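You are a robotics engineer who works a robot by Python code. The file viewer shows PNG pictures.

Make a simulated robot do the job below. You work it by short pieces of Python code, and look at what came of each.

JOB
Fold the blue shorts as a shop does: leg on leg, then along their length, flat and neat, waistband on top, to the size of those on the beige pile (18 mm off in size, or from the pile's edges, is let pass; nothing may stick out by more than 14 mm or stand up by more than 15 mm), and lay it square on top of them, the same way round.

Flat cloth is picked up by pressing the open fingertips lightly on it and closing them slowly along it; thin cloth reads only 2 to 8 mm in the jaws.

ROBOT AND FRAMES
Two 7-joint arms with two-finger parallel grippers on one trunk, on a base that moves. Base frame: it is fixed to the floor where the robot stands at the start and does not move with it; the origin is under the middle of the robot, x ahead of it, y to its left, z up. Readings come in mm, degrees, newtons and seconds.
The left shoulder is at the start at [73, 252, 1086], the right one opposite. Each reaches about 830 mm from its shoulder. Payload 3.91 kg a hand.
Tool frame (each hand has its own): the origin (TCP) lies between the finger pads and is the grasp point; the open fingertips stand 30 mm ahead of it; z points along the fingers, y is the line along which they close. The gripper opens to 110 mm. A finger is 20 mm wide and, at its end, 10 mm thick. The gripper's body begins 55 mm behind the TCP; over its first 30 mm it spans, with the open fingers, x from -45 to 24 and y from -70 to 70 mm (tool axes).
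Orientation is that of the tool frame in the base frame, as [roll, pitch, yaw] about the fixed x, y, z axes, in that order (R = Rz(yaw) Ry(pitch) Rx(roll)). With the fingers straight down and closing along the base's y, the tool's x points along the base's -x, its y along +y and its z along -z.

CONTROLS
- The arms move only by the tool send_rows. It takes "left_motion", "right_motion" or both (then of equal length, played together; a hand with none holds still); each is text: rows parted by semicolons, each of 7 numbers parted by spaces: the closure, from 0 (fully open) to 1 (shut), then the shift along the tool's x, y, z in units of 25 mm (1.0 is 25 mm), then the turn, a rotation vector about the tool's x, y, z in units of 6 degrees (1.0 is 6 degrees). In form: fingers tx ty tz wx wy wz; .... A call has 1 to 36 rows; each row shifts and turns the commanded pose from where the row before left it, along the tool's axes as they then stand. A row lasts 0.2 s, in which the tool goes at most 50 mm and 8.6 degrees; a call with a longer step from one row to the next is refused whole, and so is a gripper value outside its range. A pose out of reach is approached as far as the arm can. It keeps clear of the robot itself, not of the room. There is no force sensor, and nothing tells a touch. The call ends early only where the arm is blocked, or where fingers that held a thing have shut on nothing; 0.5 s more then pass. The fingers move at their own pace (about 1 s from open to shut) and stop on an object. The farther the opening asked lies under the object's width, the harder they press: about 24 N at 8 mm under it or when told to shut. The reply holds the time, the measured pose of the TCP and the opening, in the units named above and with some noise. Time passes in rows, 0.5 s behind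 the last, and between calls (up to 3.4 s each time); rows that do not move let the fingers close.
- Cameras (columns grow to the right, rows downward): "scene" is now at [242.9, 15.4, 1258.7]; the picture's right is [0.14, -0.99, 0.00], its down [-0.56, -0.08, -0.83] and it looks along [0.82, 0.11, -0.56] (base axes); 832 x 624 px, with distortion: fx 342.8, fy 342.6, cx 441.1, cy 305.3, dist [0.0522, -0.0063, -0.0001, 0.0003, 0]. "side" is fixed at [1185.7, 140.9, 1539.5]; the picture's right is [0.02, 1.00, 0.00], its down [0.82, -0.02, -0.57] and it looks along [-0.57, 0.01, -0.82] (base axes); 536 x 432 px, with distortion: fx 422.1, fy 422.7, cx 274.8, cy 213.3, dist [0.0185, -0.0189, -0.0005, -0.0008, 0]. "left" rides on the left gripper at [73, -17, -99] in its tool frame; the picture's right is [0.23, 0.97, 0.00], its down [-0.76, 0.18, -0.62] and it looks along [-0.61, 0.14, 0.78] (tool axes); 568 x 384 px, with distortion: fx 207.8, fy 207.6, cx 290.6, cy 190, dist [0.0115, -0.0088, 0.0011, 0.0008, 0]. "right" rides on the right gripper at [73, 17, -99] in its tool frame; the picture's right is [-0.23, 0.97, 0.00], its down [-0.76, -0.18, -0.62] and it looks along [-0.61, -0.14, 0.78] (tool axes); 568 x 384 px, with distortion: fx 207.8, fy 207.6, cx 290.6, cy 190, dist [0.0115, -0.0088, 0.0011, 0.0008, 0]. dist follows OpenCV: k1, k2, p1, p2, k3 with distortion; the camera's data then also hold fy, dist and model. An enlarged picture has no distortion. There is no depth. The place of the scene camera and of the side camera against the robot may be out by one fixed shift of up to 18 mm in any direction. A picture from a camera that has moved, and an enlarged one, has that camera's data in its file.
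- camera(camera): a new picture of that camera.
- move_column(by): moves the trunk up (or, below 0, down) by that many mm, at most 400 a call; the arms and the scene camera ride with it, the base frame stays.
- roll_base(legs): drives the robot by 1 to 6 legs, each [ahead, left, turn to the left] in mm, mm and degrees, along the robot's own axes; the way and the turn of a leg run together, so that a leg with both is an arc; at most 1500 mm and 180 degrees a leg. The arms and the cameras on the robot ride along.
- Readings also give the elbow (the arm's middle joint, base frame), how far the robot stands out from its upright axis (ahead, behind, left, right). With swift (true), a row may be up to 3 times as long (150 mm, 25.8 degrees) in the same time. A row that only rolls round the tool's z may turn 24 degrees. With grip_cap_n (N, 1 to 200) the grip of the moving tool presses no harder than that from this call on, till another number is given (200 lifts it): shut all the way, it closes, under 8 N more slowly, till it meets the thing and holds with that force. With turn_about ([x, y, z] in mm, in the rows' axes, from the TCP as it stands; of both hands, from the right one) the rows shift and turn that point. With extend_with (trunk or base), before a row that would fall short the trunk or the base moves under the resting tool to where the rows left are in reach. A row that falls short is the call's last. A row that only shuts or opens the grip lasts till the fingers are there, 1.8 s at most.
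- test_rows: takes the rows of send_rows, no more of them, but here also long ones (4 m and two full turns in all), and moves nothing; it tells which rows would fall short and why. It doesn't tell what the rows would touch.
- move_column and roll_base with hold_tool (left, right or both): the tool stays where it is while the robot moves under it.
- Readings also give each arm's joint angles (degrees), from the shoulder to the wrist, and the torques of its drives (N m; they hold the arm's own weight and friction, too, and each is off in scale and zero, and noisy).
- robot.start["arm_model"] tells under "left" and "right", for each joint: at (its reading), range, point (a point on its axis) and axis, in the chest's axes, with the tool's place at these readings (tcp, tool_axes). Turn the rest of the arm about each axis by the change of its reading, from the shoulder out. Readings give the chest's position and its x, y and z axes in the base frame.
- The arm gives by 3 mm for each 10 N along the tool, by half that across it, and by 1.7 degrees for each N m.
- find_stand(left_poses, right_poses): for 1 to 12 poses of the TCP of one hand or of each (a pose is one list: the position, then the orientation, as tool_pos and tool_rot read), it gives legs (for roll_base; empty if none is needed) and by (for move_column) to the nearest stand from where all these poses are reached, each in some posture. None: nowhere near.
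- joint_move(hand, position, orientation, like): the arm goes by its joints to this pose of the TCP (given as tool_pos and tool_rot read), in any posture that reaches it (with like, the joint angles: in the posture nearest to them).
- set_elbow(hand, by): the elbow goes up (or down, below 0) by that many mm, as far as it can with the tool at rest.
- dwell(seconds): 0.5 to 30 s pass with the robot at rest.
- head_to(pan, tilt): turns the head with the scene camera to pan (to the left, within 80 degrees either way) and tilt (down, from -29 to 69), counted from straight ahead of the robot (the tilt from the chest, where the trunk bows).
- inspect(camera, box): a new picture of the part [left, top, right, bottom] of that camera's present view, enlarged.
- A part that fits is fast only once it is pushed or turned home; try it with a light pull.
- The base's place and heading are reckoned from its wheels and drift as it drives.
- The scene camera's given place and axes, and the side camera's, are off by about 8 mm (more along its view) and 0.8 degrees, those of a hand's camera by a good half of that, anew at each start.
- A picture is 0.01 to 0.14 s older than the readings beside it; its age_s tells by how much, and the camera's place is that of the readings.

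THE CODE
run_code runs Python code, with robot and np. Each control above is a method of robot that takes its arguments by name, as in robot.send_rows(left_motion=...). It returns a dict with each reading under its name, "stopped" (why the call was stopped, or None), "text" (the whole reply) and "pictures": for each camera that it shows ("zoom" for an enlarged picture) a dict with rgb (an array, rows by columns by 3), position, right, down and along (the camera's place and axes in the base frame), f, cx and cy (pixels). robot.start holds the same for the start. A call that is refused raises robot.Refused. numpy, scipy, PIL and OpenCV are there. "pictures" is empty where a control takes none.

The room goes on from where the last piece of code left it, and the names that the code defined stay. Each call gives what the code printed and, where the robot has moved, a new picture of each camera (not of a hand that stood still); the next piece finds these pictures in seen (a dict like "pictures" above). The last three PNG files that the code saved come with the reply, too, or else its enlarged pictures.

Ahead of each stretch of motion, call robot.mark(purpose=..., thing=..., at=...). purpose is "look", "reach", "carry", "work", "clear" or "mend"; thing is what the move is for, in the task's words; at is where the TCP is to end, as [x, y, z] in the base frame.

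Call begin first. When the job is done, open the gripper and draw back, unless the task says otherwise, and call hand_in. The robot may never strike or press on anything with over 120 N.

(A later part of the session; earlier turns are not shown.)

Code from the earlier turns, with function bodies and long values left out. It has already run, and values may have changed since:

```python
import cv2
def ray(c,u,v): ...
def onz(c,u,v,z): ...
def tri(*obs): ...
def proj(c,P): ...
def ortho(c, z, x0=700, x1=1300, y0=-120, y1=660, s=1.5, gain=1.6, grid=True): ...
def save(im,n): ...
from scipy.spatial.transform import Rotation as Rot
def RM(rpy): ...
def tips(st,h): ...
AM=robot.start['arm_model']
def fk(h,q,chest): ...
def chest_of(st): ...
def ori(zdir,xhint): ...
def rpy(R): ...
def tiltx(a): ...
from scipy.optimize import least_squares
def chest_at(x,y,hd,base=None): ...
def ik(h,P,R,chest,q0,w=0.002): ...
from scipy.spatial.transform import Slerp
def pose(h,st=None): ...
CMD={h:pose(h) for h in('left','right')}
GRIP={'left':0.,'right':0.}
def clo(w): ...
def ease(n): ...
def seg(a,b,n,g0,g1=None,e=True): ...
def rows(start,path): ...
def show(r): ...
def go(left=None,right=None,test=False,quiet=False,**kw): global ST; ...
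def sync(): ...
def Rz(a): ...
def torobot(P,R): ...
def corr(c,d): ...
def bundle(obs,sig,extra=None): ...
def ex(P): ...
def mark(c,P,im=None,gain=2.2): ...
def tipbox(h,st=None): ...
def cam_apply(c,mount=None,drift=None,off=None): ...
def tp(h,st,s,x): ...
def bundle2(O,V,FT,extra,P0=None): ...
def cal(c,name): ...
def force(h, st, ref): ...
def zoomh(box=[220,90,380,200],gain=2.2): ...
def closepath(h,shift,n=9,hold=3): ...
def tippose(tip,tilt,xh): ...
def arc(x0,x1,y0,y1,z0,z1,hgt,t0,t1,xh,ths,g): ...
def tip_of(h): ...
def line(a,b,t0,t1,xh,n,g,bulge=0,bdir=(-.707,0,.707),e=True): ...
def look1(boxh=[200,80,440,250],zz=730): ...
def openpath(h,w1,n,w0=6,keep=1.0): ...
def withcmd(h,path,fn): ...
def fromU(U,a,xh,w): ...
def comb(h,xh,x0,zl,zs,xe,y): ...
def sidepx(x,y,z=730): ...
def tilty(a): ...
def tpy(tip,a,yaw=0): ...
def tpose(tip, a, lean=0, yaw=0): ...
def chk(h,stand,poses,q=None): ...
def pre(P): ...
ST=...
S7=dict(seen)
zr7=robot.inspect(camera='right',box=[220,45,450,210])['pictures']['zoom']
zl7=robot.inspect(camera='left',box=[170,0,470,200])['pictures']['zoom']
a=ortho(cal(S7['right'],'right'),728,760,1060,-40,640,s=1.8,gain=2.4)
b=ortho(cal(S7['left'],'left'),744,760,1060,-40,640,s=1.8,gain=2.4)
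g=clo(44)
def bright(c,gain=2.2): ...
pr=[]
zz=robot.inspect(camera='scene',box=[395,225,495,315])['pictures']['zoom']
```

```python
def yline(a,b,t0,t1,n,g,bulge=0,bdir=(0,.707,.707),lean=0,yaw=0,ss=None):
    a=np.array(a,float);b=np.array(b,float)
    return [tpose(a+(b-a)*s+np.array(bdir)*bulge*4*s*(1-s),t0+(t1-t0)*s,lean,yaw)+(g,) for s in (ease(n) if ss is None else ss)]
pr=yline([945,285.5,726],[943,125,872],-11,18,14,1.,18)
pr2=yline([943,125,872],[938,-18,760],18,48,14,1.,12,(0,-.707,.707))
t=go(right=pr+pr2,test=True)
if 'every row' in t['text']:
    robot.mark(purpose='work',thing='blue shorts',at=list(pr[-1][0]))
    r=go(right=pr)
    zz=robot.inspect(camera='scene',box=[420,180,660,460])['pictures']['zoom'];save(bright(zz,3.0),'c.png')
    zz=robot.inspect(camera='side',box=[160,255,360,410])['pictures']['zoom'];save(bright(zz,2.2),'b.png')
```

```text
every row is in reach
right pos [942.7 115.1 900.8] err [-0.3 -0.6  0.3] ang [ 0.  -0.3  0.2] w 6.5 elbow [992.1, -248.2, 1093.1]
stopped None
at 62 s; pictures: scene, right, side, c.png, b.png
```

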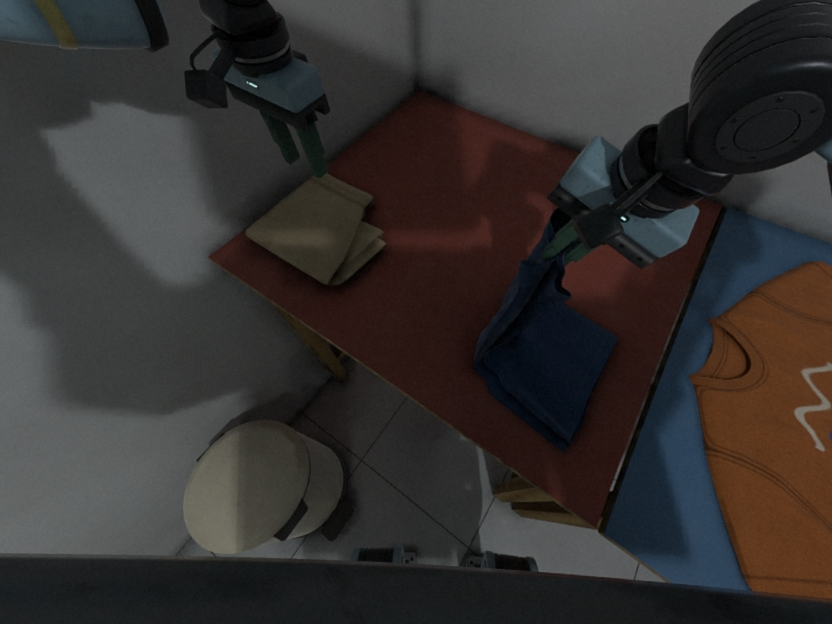

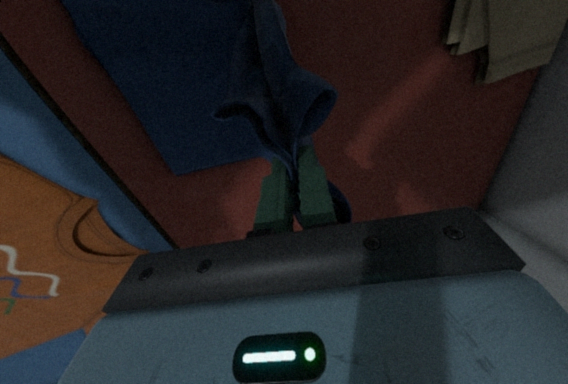

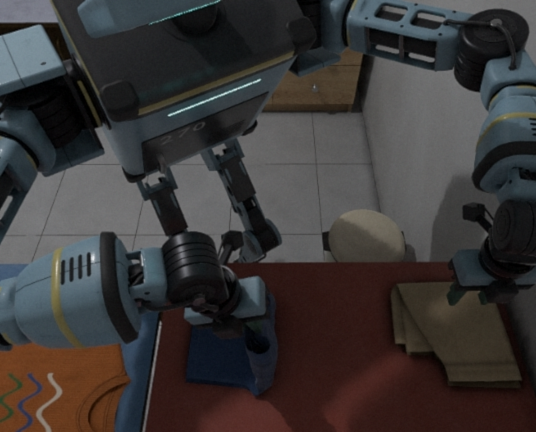

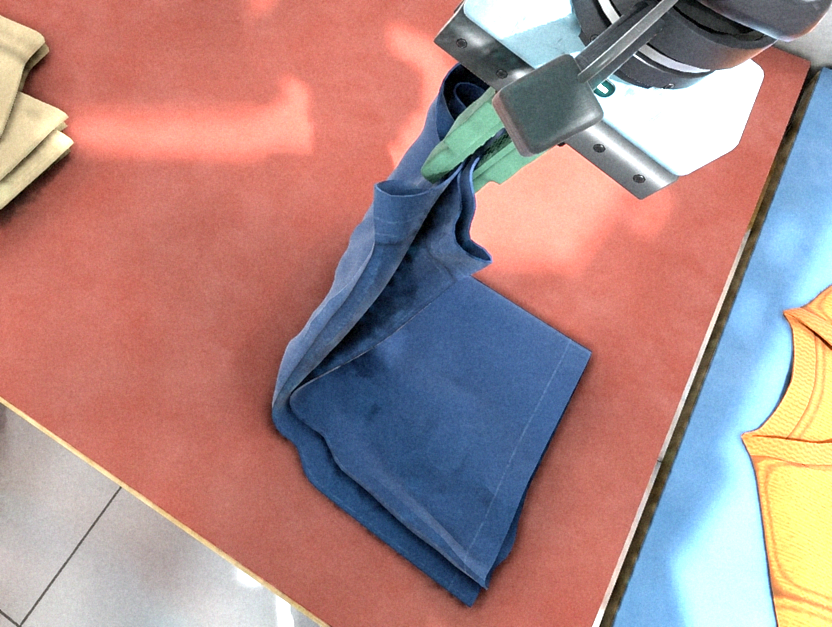

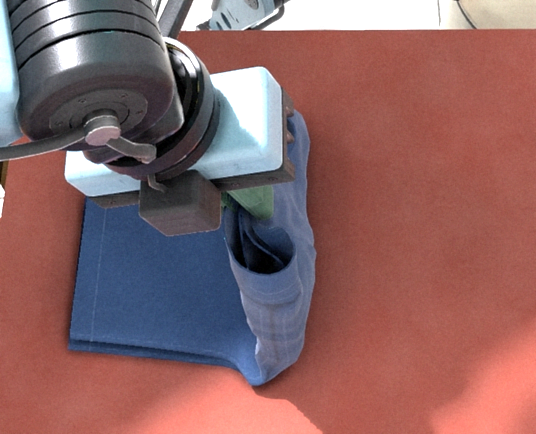

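```python
robot.mark(purpose='work',thing='blue shorts',at=list(pr2[-1][0]))
r=go(right=pr2);print(r['right_joint angles'])
def look2(zz=738):
    zs=robot.inspect(camera='side',box=[135,270,325,410])['pictures']['zoom']
    save(ortho(cal(zs,'side'),zz,760,1060,-130,190,s=2.8,gain=2.2),'c.png')
    zc=robot.inspect(camera='scene',box=[465,255,695,470])['pictures']['zoom'];save(bright(zc,3.0),'b.png')
    zr=robot.inspect(camera='right',box=[130,0,470,230])['pictures']['zoom'];save(bright(zr,3.0),'a.png')
    return zr,zs,zc
zr,zs,zc=look2()
```

```text
right pos [938.7 -41.6 779.8] err [ 0.7 -1.3 -0.3] ang [ 0.2 -0.2 -0.1] w 6.5 elbow [882.1, -449.9, 1050.0]
stopped None
[94.8, 81.9, -101.0, 128.6, 77.7, -17.3, 71.1]
at 65 s; pictures: scene, right, side, c.png, b.png, a.png
```

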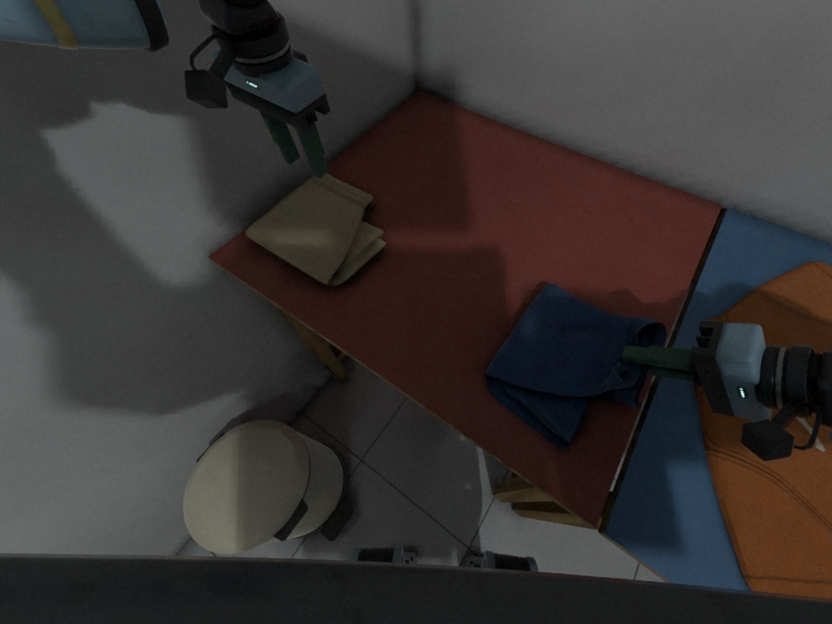

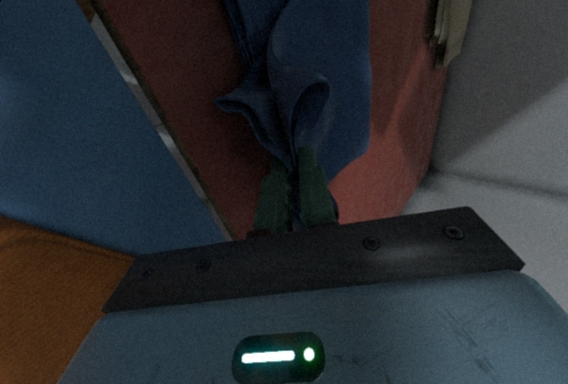

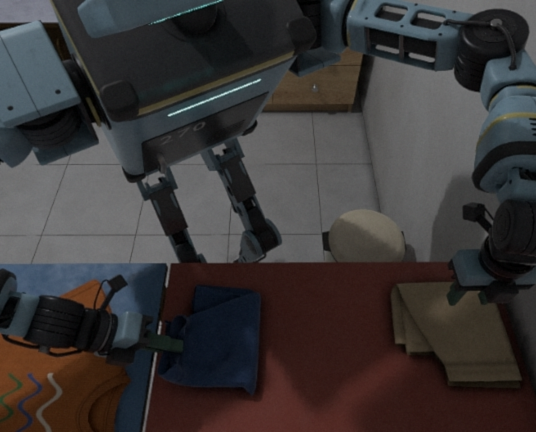

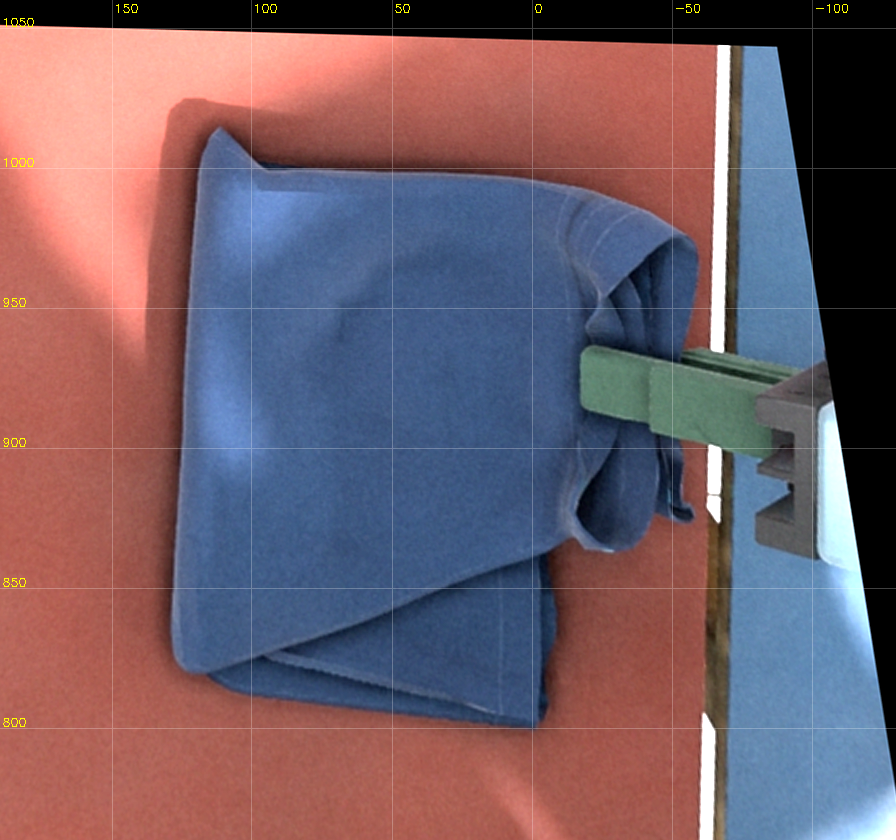

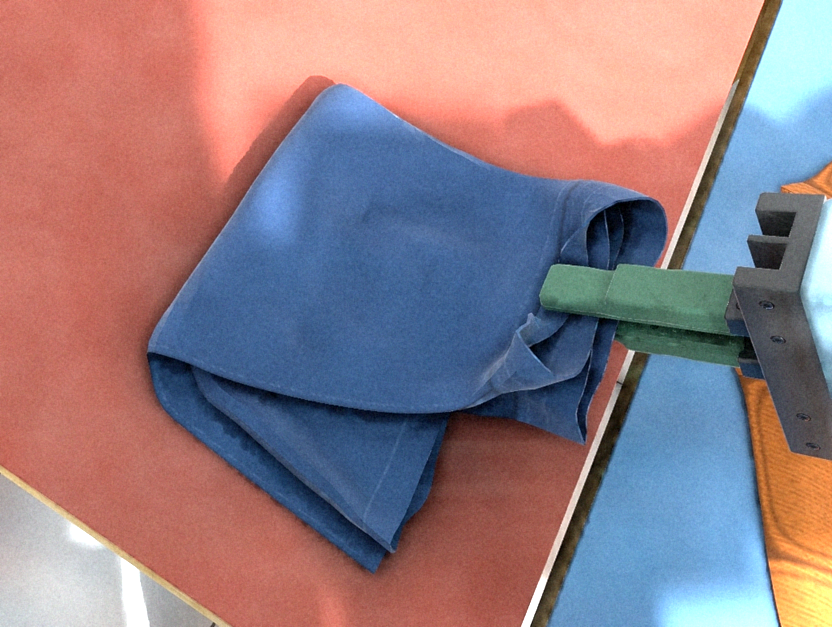

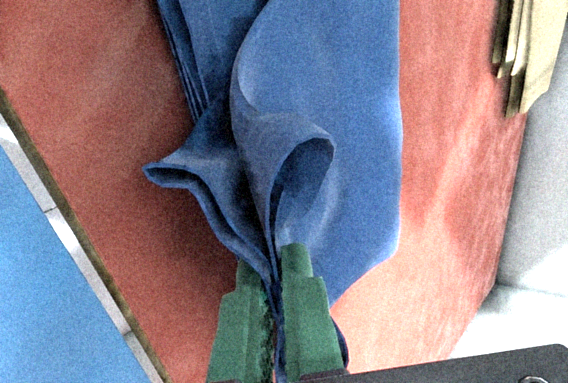

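```python
robot.mark(purpose='work',thing='blue shorts',at=[941,-52,760])
pr=yline([938,-18,760],[941,-30,756],48,50,3,1.)+yline([941,-30,756],[941,-29,739],50,50,3,1.)
pr=withcmd('right',pr,lambda:openpath('right',36,4,6))
r=go(right=pr)
zr,zs,zc=look2()
```

```text
right pos [941.2 -42.2 769.1] err [ 0.2  0.1 -0.7] ang [0.2 0.1 0.1] w 36.5 elbow [884.2, -449.0, 1046.0]
stopped None
at 67 s; pictures: scene, right, side, c.png, b.png, a.png
```

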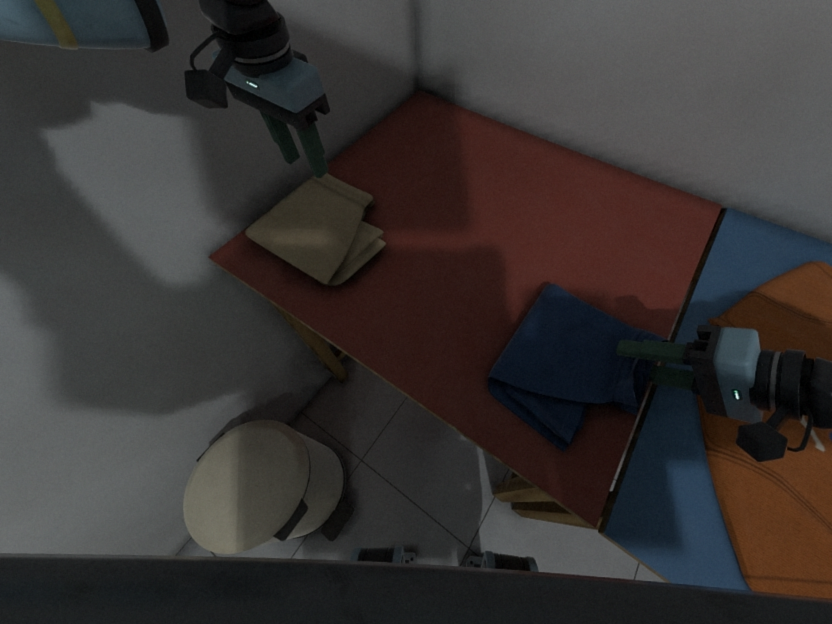

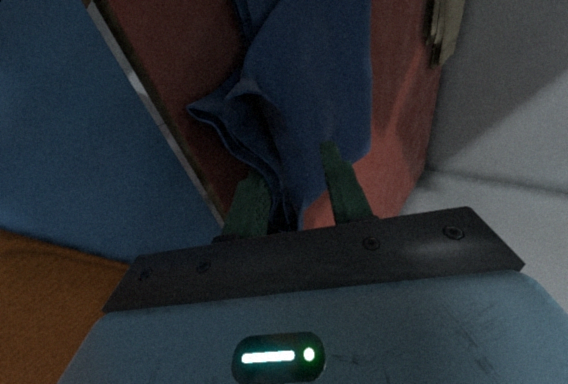

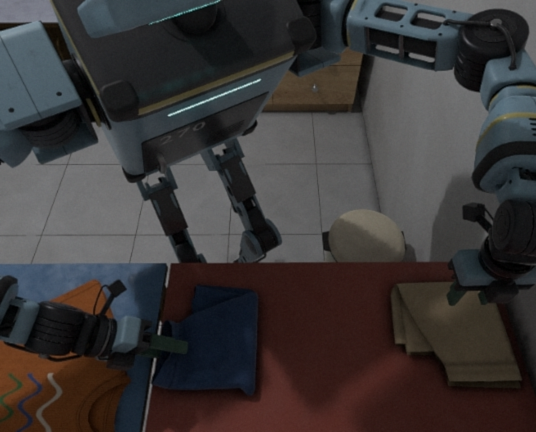

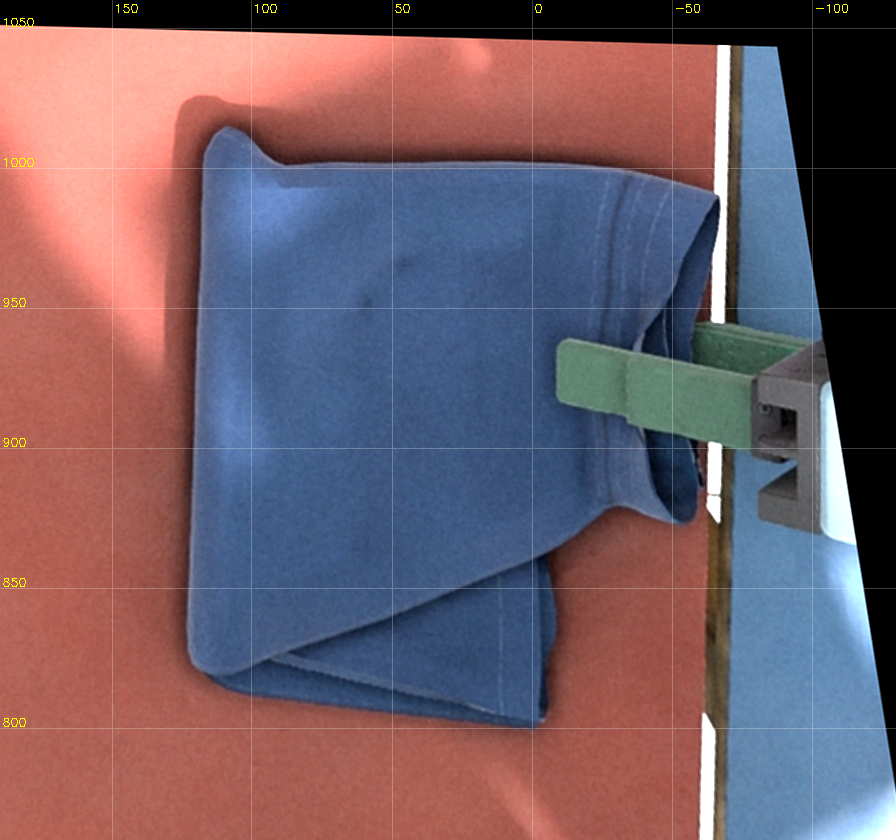

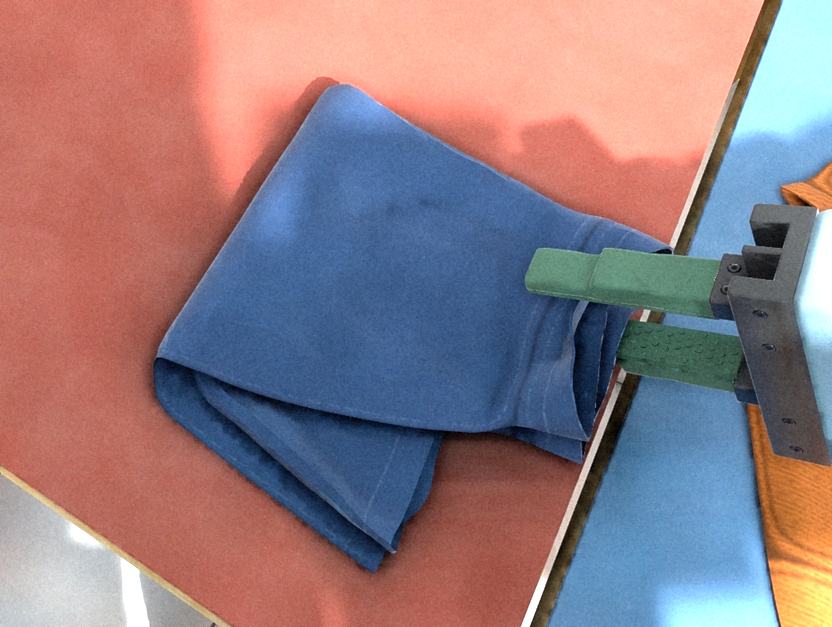

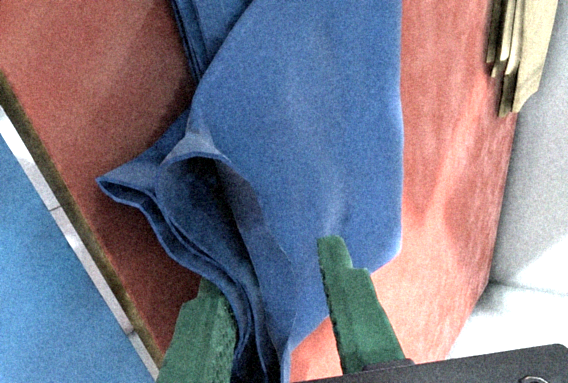

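```python
def fromUy(U,a,w):
    c=np.array([0,np.cos(np.radians(a)),np.sin(np.radians(a))])
    return tpose(np.array(U,float)-c*w/2,a)+(clo(w),)
c=np.array([0,np.cos(np.radians(50)),np.sin(np.radians(50))]);L0=tip_of('right')-18*c;print(L0)
pr=[]
for s in np.arange(1,9)/8:
    a=50*(1-s)-2*s;L=L0+(np.array([941,-80,739])-L0)*s
    pr.append(fromUy(L+36*np.array([0,np.cos(np.radians(a)),np.sin(np.radians(a))]),a,36))
for y,z_,a in((-52,734,-8),(-62,733,-10),(-72,733,-10),(-82,737,-10),(-87,752,-10),(-87,780,-10),(-80,815,-10)):
    pr.append(fromUy([941,y,z_],a,36))
t=go(right=pr,test=True)
if 'every row' in t['text']:
    robot.mark(purpose='clear',thing='waistband of the blue shorts',at=list(pr[-1][0]))
    r=go(right=pr)
    zr,zs,zc=look2()
```

```text
[941.  -30.9 736.7]
every row is in reach
right pos [941.6 -92.2 847.9] err [0.6 0.3 0.2] ang [-0.2  0.1 -0.1] w 36.1 elbow [954.0, -363.8, 1081.1]
stopped None
at 71 s; pictures: scene, right, side, c.png, b.png, a.png
```

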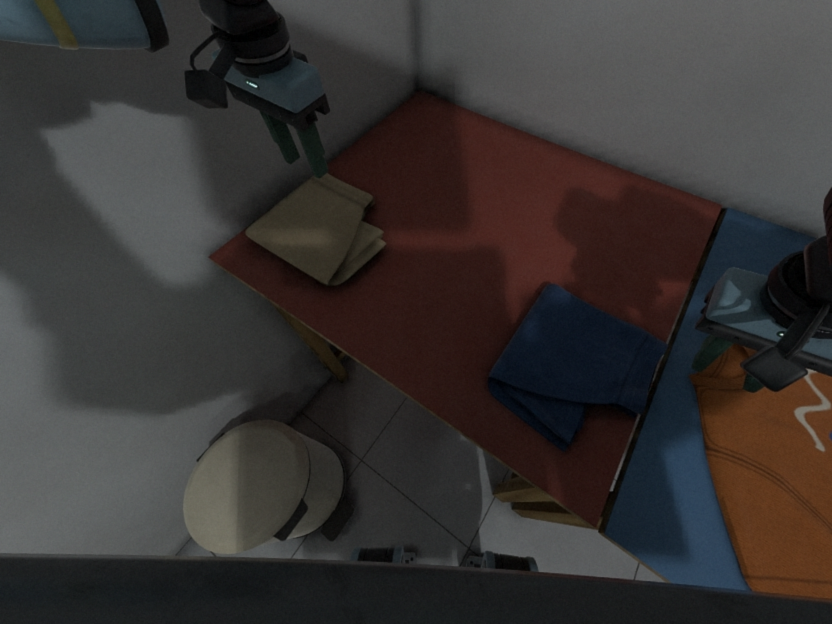

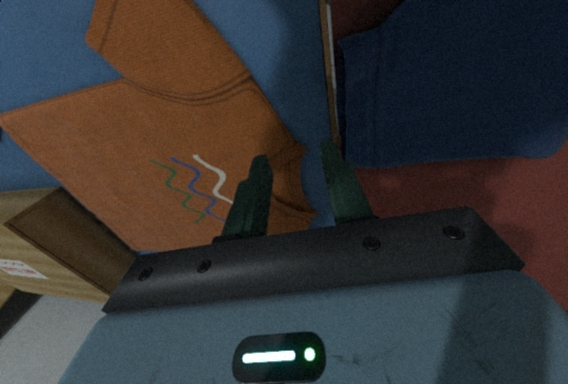

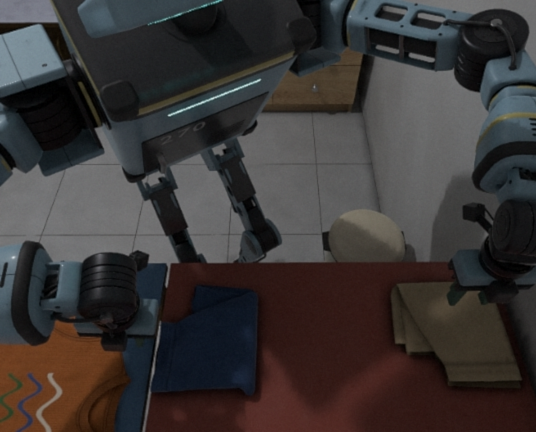

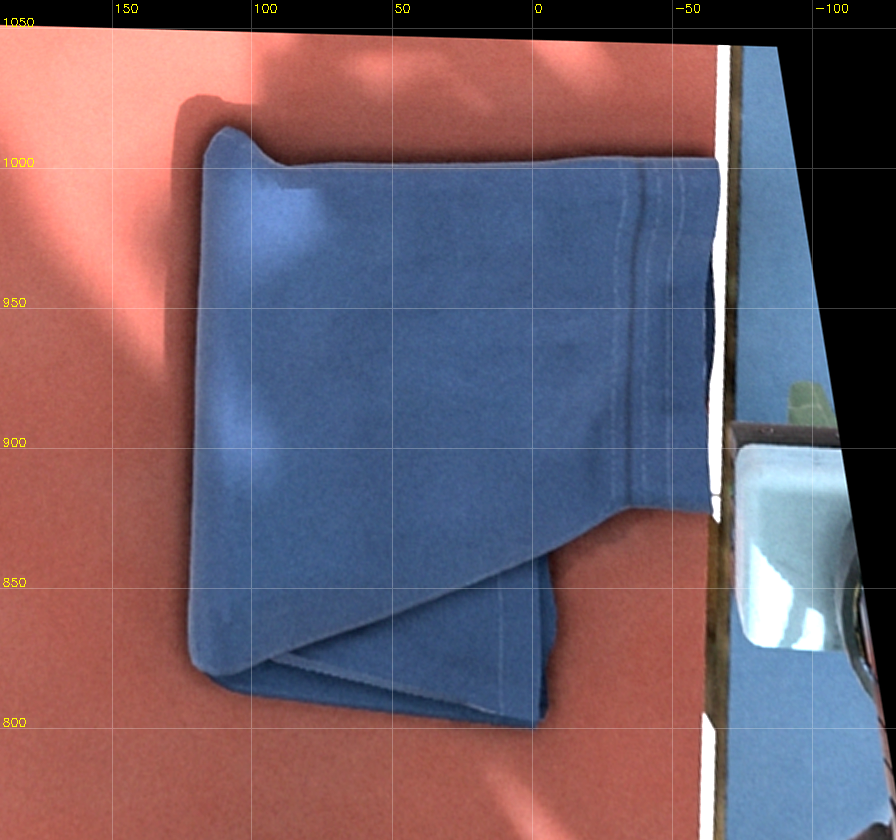

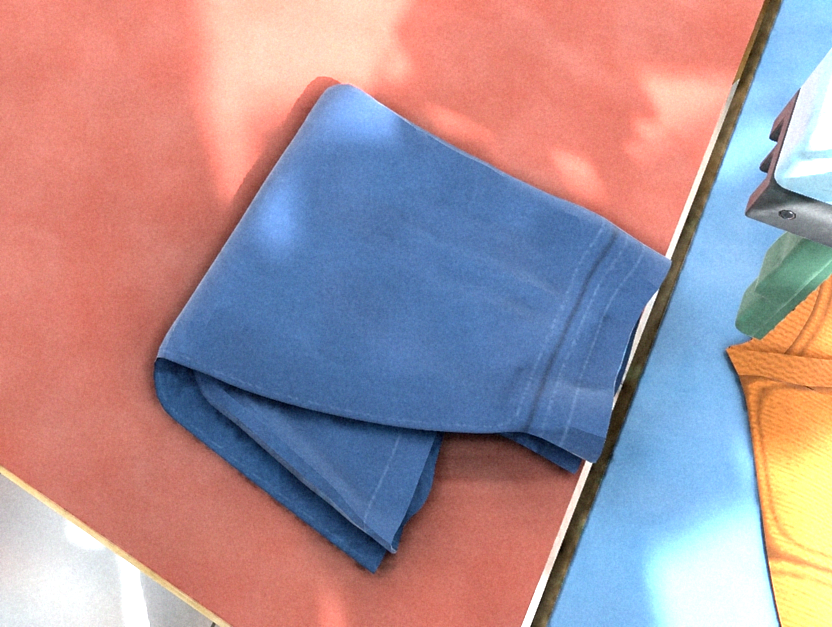

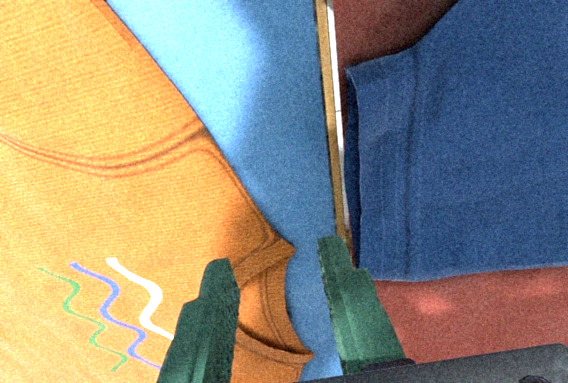

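```python
def approach(h,tgt,n,g0,g1,lead=0.6):
    p0,R0=CMD[h];p1,R1=tgt;sl=Slerp([0,1],Rot.from_matrix([R0,R1]));out=[]
    for s in ease(n):
        u=min(1,s/lead);u=u*(2-u)
        p=p0+(p1-p0)*np.array([u,s,s*s]);out.append((p,sl(min(1,u)).as_matrix(),g0+(g1-g0)*s))
    return out
g=clo(43)
for ll,lr in((-3,4),(-5,6),(-6,8),(-8,10)):
    pl=approach('left',tpose([972,105.5,772],-9,ll,-2),14,GRIP['left'],g);pr=approach('right',tpose([845,110.5,772],-9,lr,-2),14,GRIP['right'],g)
    print(ll,lr);t=go(pl+[tpose([972,105.5,726],-9,ll,-2)+(g,)],pr+[tpose([845,110.5,726],-9,lr,-2)+(g,)],test=True)
def swivel_scan(h,P,R,ch,q0):
    # solutions for a range of elbow heights
    rg=np.array(AM[h]['range']);out=[];q=np.array(q0,float)
    q,e,el=ik(h,P,R,ch,q)
    for dz in(0,50,100,150):
        def f(x):
            p,r,pts=fk(h,x,ch);return np.r_[p-P,Rot.from_matrix(r@R.T).as_rotvec()*300,.2*(pts[3][2]-el[2]-dz)]
        s=least_squares(f,np.clip(q,rg[:,0]+.5,rg[:,1]-.5),bounds=(rg[:,0],rg[:,1]),max_nfev=50);q=s.x
        out.append((q.round(),round(np.linalg.norm(s.fun[:6]),1),fk(h,q,ch)[2][3].round()))
    return out
for stand in((473,-23,30.4),(485,-25,36)):
    print(stand);ch=chest_at(*stand)
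    for h,P,q in(('left',tpose([845,567,757],-42,9,90),[101,66,-95,105,43,-32,127]),('right',tpose([845,440,757],-42,20,90),[91,-20,-90,62,12,-86,20])):
        for o in swivel_scan(h,*P,ch,q): print(' ',h,*o)
```

```text
-3 4
every row is in reach
-5 6
every row is in reach
-6 8
every row is in reach
-8 10
left hand would fall short: row 15 (row 15: the arm would meet the robot's body; short by 35.0 mm and 0.0 degrees; the last pose is in reach with the trunk moved by -100.0 mm; with extend_with the robot looks for a place from which the rows are in reach)
(473, -23, 30.4)
  left [102.  63. -96. 102.  46. -34. 125.] 0.0 [ 412.  562. 1028.]
  left [ 123.   59. -123.  102.   40.  -27.  141.] 0.0 [ 437.  566. 1078.]
  left [ 138.   51. -146.  102.   24.  -20.  168.] 0.0 [ 474.  558. 1128.]
  left [ 139.   51. -147.  102.   24.  -19.  170.] 1.1 [ 477.  557. 1132.]
  right [ 92. -23. -90.  59.  16. -83.  20.] 8.7 [809.  65. 945.]
  right [ 98. -23. -97.  60.  24. -81.  25.] 10.0 [819.  70. 968.]
  right [ 102.  -23. -103.   61.   31.  -80.   29.] 12.7 [826.  74. 987.]
  right [ 106.  -23. -107.   62.   36.  -78.   32.] 15.9 [ 831.   76. 1002.]
(485, -25, 36)
  left [104.  56. -97.  99.  49. -34. 121.] 0.0 [ 410.  551. 1022.]
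  left [ 121.   53. -120.   99.   45.  -26.  136.] 0.0 [ 433.  556. 1072.]
  left [ 134.   45. -141.   99.   30.  -18.  163.] 0.0 [ 468.  548. 1122.]
  left [ 137.   42. -146.   99.   24.  -16.  172.] 2.1 [ 480.  544. 1137.]
  right [ 91. -19. -87.  63.  13. -88.  22.] 0.0 [828.  82. 936.]
  right [ 103.  -20. -103.   63.   31.  -84.   33.] 0.0 [843.  98. 986.]
  right [ 112.  -23. -115.   64.   46.  -77.   41.] 0.6 [ 839.  112. 1030.]
  right [ 115.  -23. -118.   65.   49.  -76.   43.] 4.7 [ 841.  113. 1042.]
at 71 s; pictures: scene, side
```

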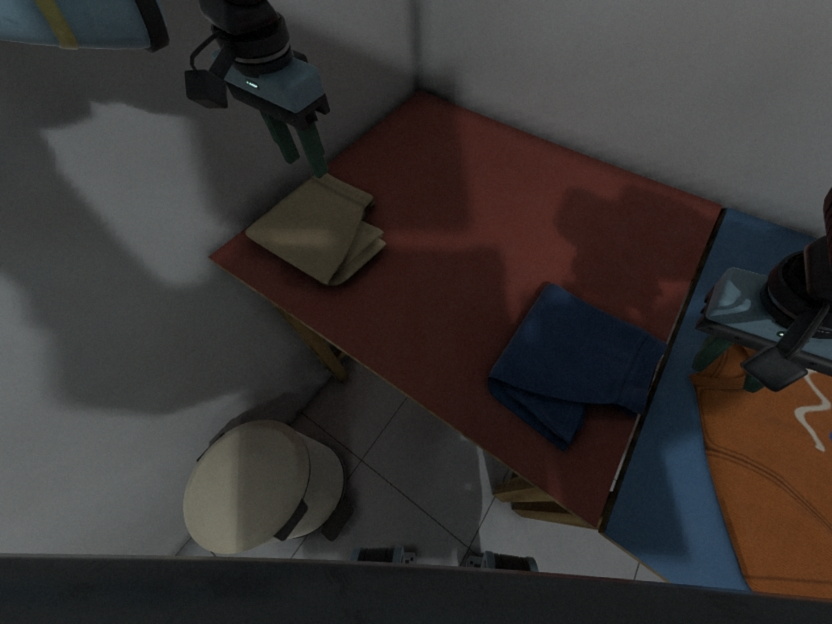

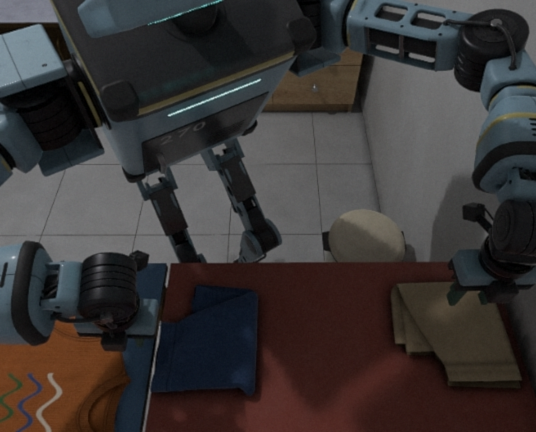

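```python
import itertools
def boxpts(x,y,z): return np.array(list(itertools.product(x,y,z)),float)
def handparts(h):
    s=-1 if h=='left' else 1
    c=np.array([73,17*s,-99.]);rt=np.array([-.23*s,.97,0]);dn=np.array([-.76,-.18*s,-.62]);al=np.array([-.61,-.14*s,.78])
    cam=np.array([c+a*rt+b*dn+d*al for a,b,d in itertools.product((-15,15),(-15,15),(-24,0))])
    return {'cam':cam,'box':boxpts((-45,-24),(-15,15),(-98,-55)),'body':boxpts((-24,24),(-53,53),(-105,-55))}
from scipy.spatial import ConvexHull
def drawhand(c,h,im):
    p,R=pose(h)
    for k,P in handparts(h).items():
        uv=proj(c,p+P@R.T);hull=ConvexHull(uv);cv2.polylines(im,[uv[hull.vertices].astype(np.int32)],True,(255,255,0),1)
    pts=fk(h,ST[h+'_joint angles'],chest_of(ST))[2]
    for P,rad in((pts[5],50),(pts[3],55),((pts[5]+pts[3])/2,65)):
        u,v=proj(c,P)[0];d=(P-c['position'])@c['along'];cv2.circle(im,(int(u),int(v)),int(c['f']*rad/d),(0,255,0),1)
    return im
a=robot.inspect(camera='side',box=[400,0,536,310])['pictures']['zoom'];a=cal(a,'side');save(drawhand(a,'left',bright(a,2.)),'a.png')
b=robot.inspect(camera='scene',box=[150,0,370,190])['pictures']['zoom'];b=cal(b,'scene');save(drawhand(b,'left',bright(b,2.6)),'b.png')
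c_=robot.inspect(camera='side',box=[0,215,180,360])['pictures']['zoom'];c_=cal(c_,'side');save(drawhand(c_,'right',bright(c_,2.)),'c.png')
```

```text
at 71 s; pictures: a.png, b.png, c.png
```

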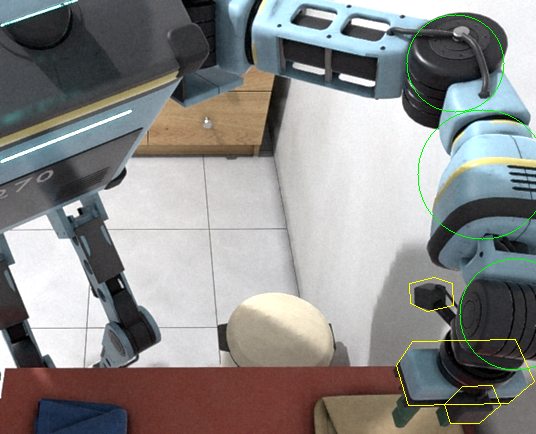

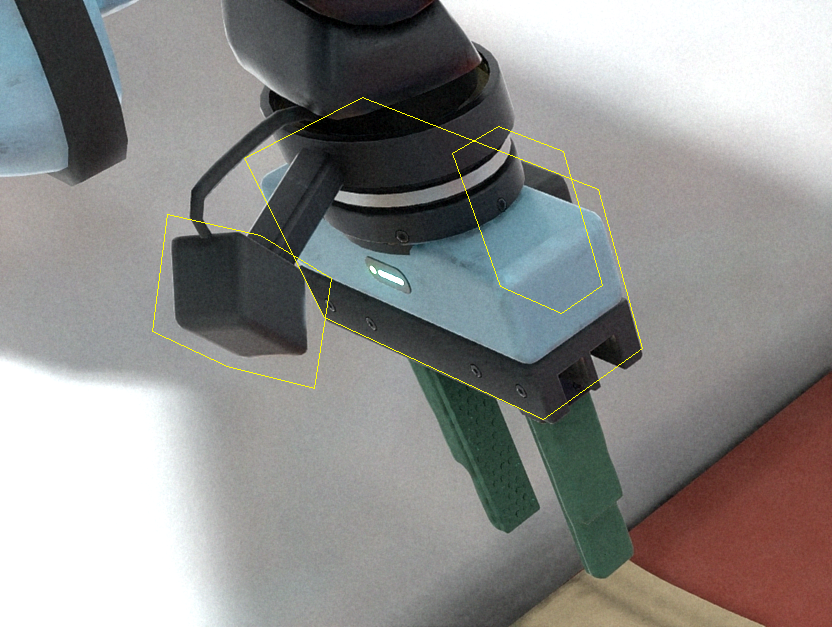

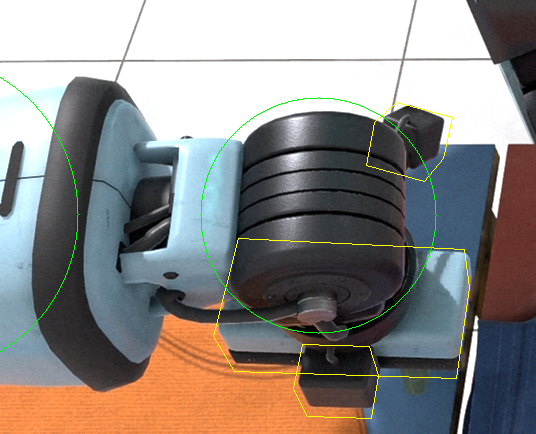

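```python
qL=[130,10,-100,60,100,-75,80];qR=[124,10,-86,70,73,-78,20]
for stand in((473,-23,40),(473,-23,45),(473,-35,48)):
    print(stand)
    chk('left',stand,[tpose([985,567,935],-30,9,90),tpose([845,567,757],-42,9,90),tpose([790,567,768],0,9,90)],qL)
    chk('right',stand,[tpose([985,440,935],-30,21,90),tpose([845,440,757],-42,21,90),tpose([790,440,768],0,15,90)],qR)
pl=approach('left',tpose([972,105.5,772],-9,-3,-2),16,GRIP['left'],g);pr=approach('right',tpose([845,110.5,772],-9,9,-2),16,GRIP['right'],g)
def handgap(a,b):
    from scipy.spatial import cKDTree
    def cloud(h,P):
        pts=[]
        for k,B_ in handparts(h).items():
            w=np.random.RandomState(0).dirichlet(np.ones(8)*.15,400);pts.append(w@B_)
        th=np.linspace(0,6.28,24)
        for z_,rad in((-110,36),(-125,38),(-140,38),(-170,48),(-190,50),(-210,48)): pts.append(np.c_[rad*np.cos(th),rad*np.sin(th),np.full(24,z_)])
        return P[0]+np.vstack(pts)@P[1].T
    return cKDTree(cloud('left',a)).query(cloud('right',b))[0].min()
print([round(handgap(a,b)) for a,b in zip(pl,pr)])
```

```text
(473, -23, 40)
  left [970.2 562.3 960.7] [ 129.   17. -100.   54.   93.  -58.   91.] 0.0 [ 572.  482. 1127.]
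  left [825.2 562.3 779. ] [104.  47. -95.  93.  52. -35. 117.] 0.0 [ 406.  543. 1013.]
  left [790.  562.3 797.6] [115.  34. -98.  78.  78. -79.  97.] 0.0 [ 489.  529. 1051.]
  right [971.  429.2 959.3] [126.   3. -94.  69.  62. -76.  15.] 0.0 [ 938.   58. 1117.]
  right [826.3 429.2 777.8] [ 110.  -14. -111.   71.   40.  -81.   42.] 0.0 [ 859.  115. 1018.]
  right [790.  432.2 797. ] [105.  -7. -87.  66.  67. -75.  25.] 0.0 [887.  91. 999.]
(473, -23, 45)
  left [970.2 562.3 960.7] [127.   6. -99.  41.  96. -59.  83.] 0.0 [ 580.  448. 1120.]
  left [825.2 562.3 779. ] [104.  39. -94.  87.  56. -35. 111.] 0.0 [ 403.  528. 1005.]
  left [790.  562.3 797.6] [114.  25. -97.  71.  78. -79.  93.] 0.0 [ 488.  510. 1047.]
  right [971.  429.2 959.3] [127.  11. -94.  77.  61. -79.  19.] 0.0 [ 962.   63. 1118.]
  right [826.3 429.2 777.8] [ 110.   -8. -110.   77.   39.  -85.   45.] 0.0 [ 880.  129. 1018.]
  right [790.  432.2 797. ] [105.   0. -87.  74.  67. -75.  30.] 0.0 [911. 100. 997.]
(473, -35, 48)
  left [970.2 562.3 960.7] [125.  -5. -97.  21. 101. -61.  70.] 0.0 [ 602.  392. 1109.]
  left [825.2 562.3 779. ] [104.  34. -92.  81.  61. -35. 104.] 0.0 [403. 506. 999.]
  left [790.  562.3 797.6] [114.  19. -96.  63.  79. -79.  88.] 0.0 [ 491.  483. 1044.]
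  right [971.  429.2 959.3] [127.  14. -94.  77.  61. -79.  20.] 0.0 [ 968.   65. 1118.]
  right [826.3 429.2 777.8] [ 110.   -5. -109.   77.   39.  -85.   45.] 0.0 [ 883.  131. 1017.]
  right [790.  432.2 797. ] [105.   3. -87.  74.  67. -75.  31.] 0.0 [916. 102. 998.]
[416, 392, 363, 332, 302, 267, 232, 196, 156, 118, 83, 56, 37, 24, 18, 13]
at 71 s; pictures: none, as the robot has not moved
```

```python
t=go(pl,pr,test=True)
if 'every row' in t['text']:
    robot.mark(purpose='reach',thing='folded blue shorts',at=list(pr[-1][0]))
    r=go(pl,pr);show(r)
    S8=dict(r['pictures']) if r['pictures'] else None
    z=zoomh([170,40,410,210],2.6)
    zs=robot.inspect(camera='side',box=[135,270,325,410])['pictures']['zoom'];save(bright(zs,2.2),'c.png')
```

```text
every row is in reach
left pos [974.3 110.  801.9] err [ 0.6 -0.1  0.3] ang [ 0.2  0.  -0. ] w 42.9 elbow [732.1, 298.9, 1064.0]
right pos [840.3 115.  801.3] err [-0.2 -0.3  0. ] ang [-0.2  0.1 -0. ] w 42.2 elbow [978.1, -108.9, 1037.9]
stopped None
stopped None
time_s 74.5
left_tool_pos [974.3, 110.0, 801.9]
left_tool_rot [-171.2, -3.0, 177.5]
left_grip_width 42.9
left_elbow [732.1, 298.9, 1064.0]
left_joint angles [117.7, -13.8, -106.9, 55.1, 106.4, -72.6, 33.1]
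left_joint torques [19.16, 0.85, 7.21, -2.46, 0.02, 0.15, -0.05]
right_tool_pos [840.3, 115.0, 801.3]
right_tool_rot [-170.7, 8.8, 179.4]
right_grip_width 42.2
right_elbow [978.1, -108.9, 1037.9]
right_joint angles [112.5, 18.8, -100.4, 115.3, 76.5, -94.4, 129.8]
right_joint torques [17.15, 1.47, 8.06, 3.03, -0.11, 0.09, -0.2]
robot x, y, heading [473.5, -22.8, 30.4]
chest position [518.5, 5.4, 1099.4]
stands out [580.0, 300.0, 320.0, 390.0]
at 74 s; pictures: scene, right, left, side, hands.png, c.png
```

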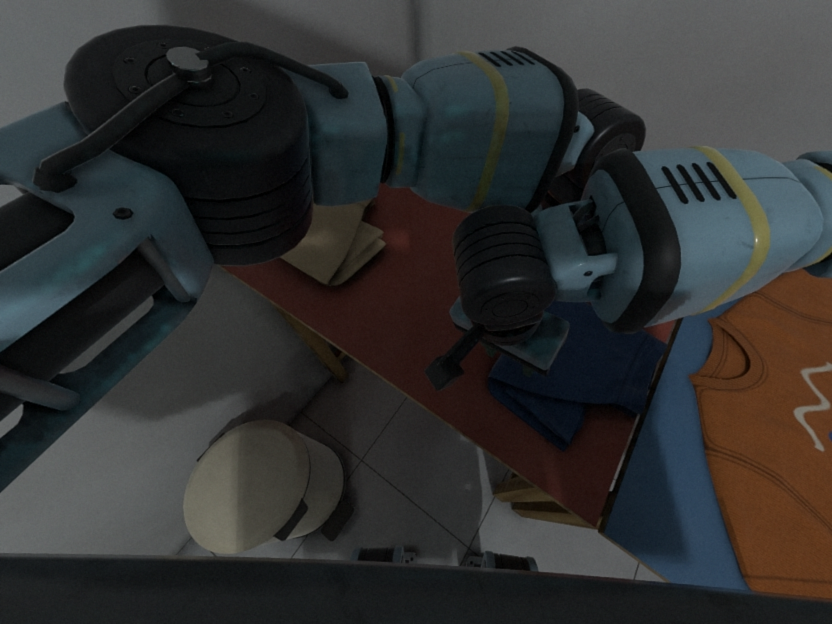

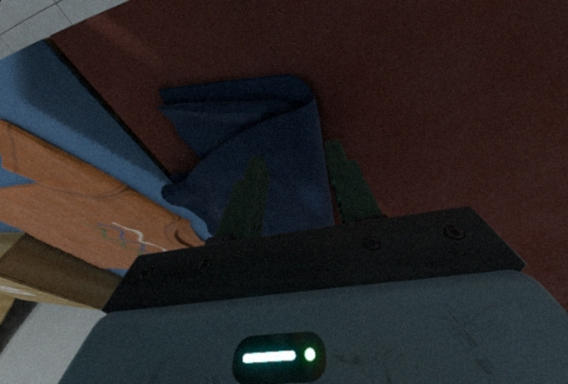

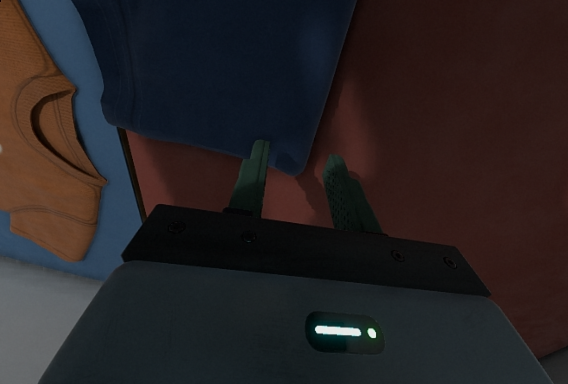

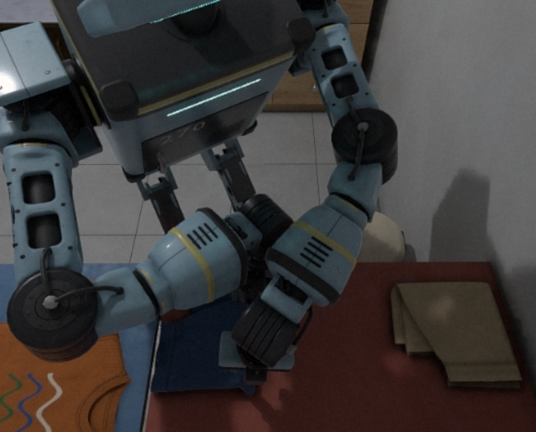

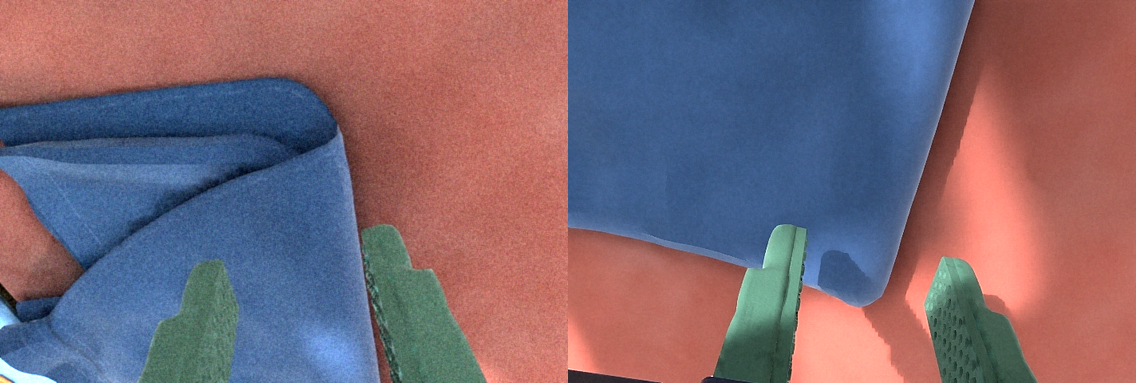

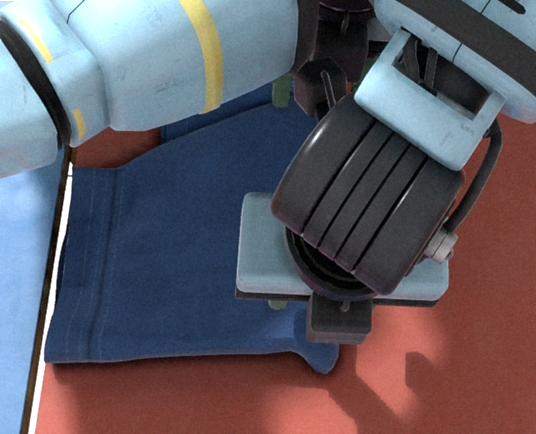

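```python
zr8,zl8=z['right'],z['left'];cr=cal(zr8,'right');cl=cal(zl8,'left')
for zz in(730,738):
    print(zz,'nose R',[onz(cr,u,v,zz) for u,v in[(341,135),(352,200),(365,290),(378,375)]])
    print(zz,'nose L',[onz(cl,u-568,v,zz) for u,v in[(973,3),(945,100),(918,190),(890,275)]])
print('B edge',[onz(cr,u,v,732) for u,v in[(150,138),(250,134),(285,147)]],'A edge',[onz(cr,u,v,723) for u,v in[(150,88),(270,78),(300,83)]])
a=ortho(cal(seen['right'],'right'),735,780,1040,-90,170,s=2.4,gain=3.);b=ortho(cal(seen['left'],'left'),738,780,1040,-90,170,s=2.4,gain=2.6)
save(np.hstack([a,b]),'c.png')
zz=robot.inspect(camera='right',box=[230,60,340,135])['pictures']['zoom'];save(bright(zz,3.6),'a.png')
```

```text
730 nose R [array([824.9, 125.6, 730. ]), array([849.9, 125.3, 730. ]), array([895.5, 123.9, 730. ]), array([958. , 122.4, 730. ])]
730 nose L [array([897.7, 118.1, 730. ]), array([925.2, 117.8, 730. ]), array([956.6, 117.1, 730. ]), array([993.8, 115.3, 730. ])]
738 nose R [array([821.2, 126.6, 738. ]), array([844.8, 126.4, 738. ]), array([888.1, 125. , 738. ]), array([947.4, 123.6, 738. ])]
738 nose L [array([898.1, 117.7, 738. ]), array([924.3, 117.4, 738. ]), array([954.4, 116.7, 738. ]), array([989.9, 115. , 738. ])]
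B edge [array([811.8,  61. , 732. ]), array([817.5,  96.1, 732. ]), array([824.3, 106.6, 732. ])] A edge [array([799.2,  64.4, 723. ]), array([805. , 105.5, 723. ]), array([808.6, 114.7, 723. ])]
at 74 s; pictures: c.png, a.png
```

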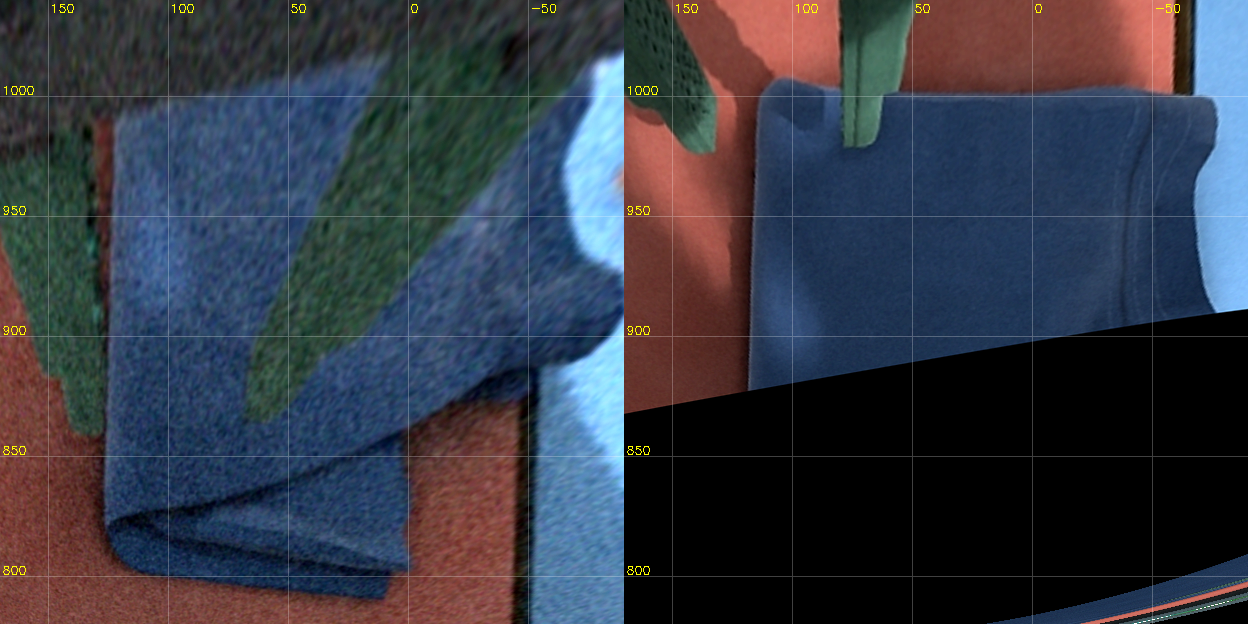

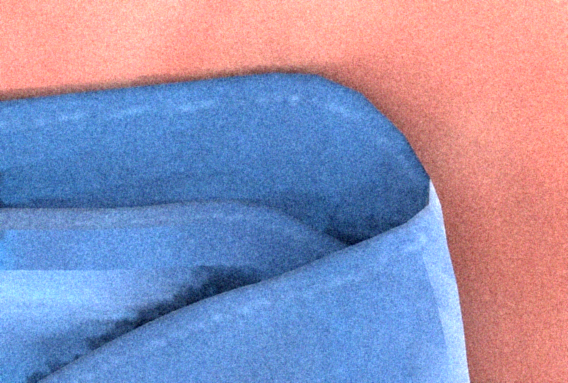

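```python
robot.mark(purpose='reach',thing='folded blue shorts',at=[840,113,754])
pl=seg(CMD['left'],tpose([972,100.5,735],-9,-3,-2),5,g)+[tpose([972,100.5,z_],-9,-3,-2)+(g,) for z_ in(729,723.5)]
pr=seg(CMD['right'],tpose([845,109.5,735],-9,9,-2),5,g)+[tpose([845,109.5,z_],-9,9,-2)+(g,) for z_ in(729,724)]
t=go(pl,pr,test=True)
if 'every row' in t['text']:
    r=go(pl,pr)
    z=zoomh([200,70,400,205],2.8)
```

```text
every row is in reach
left pos [974.1 104.5 755.7] err [ 0.4 -0.6  2.6] ang [ 0.  -0.1 -0.1] w 42.9 elbow [731.1, 284.0, 1033.2]
right pos [840.5 114.1 756.3] err [ 0.  -0.2  3. ] ang [ 0.  -0.1 -0. ] w 41.8 elbow [971.7, -110.0, 1011.0]
stopped None
at 77 s; pictures: scene, right, left, side, hands.png
```

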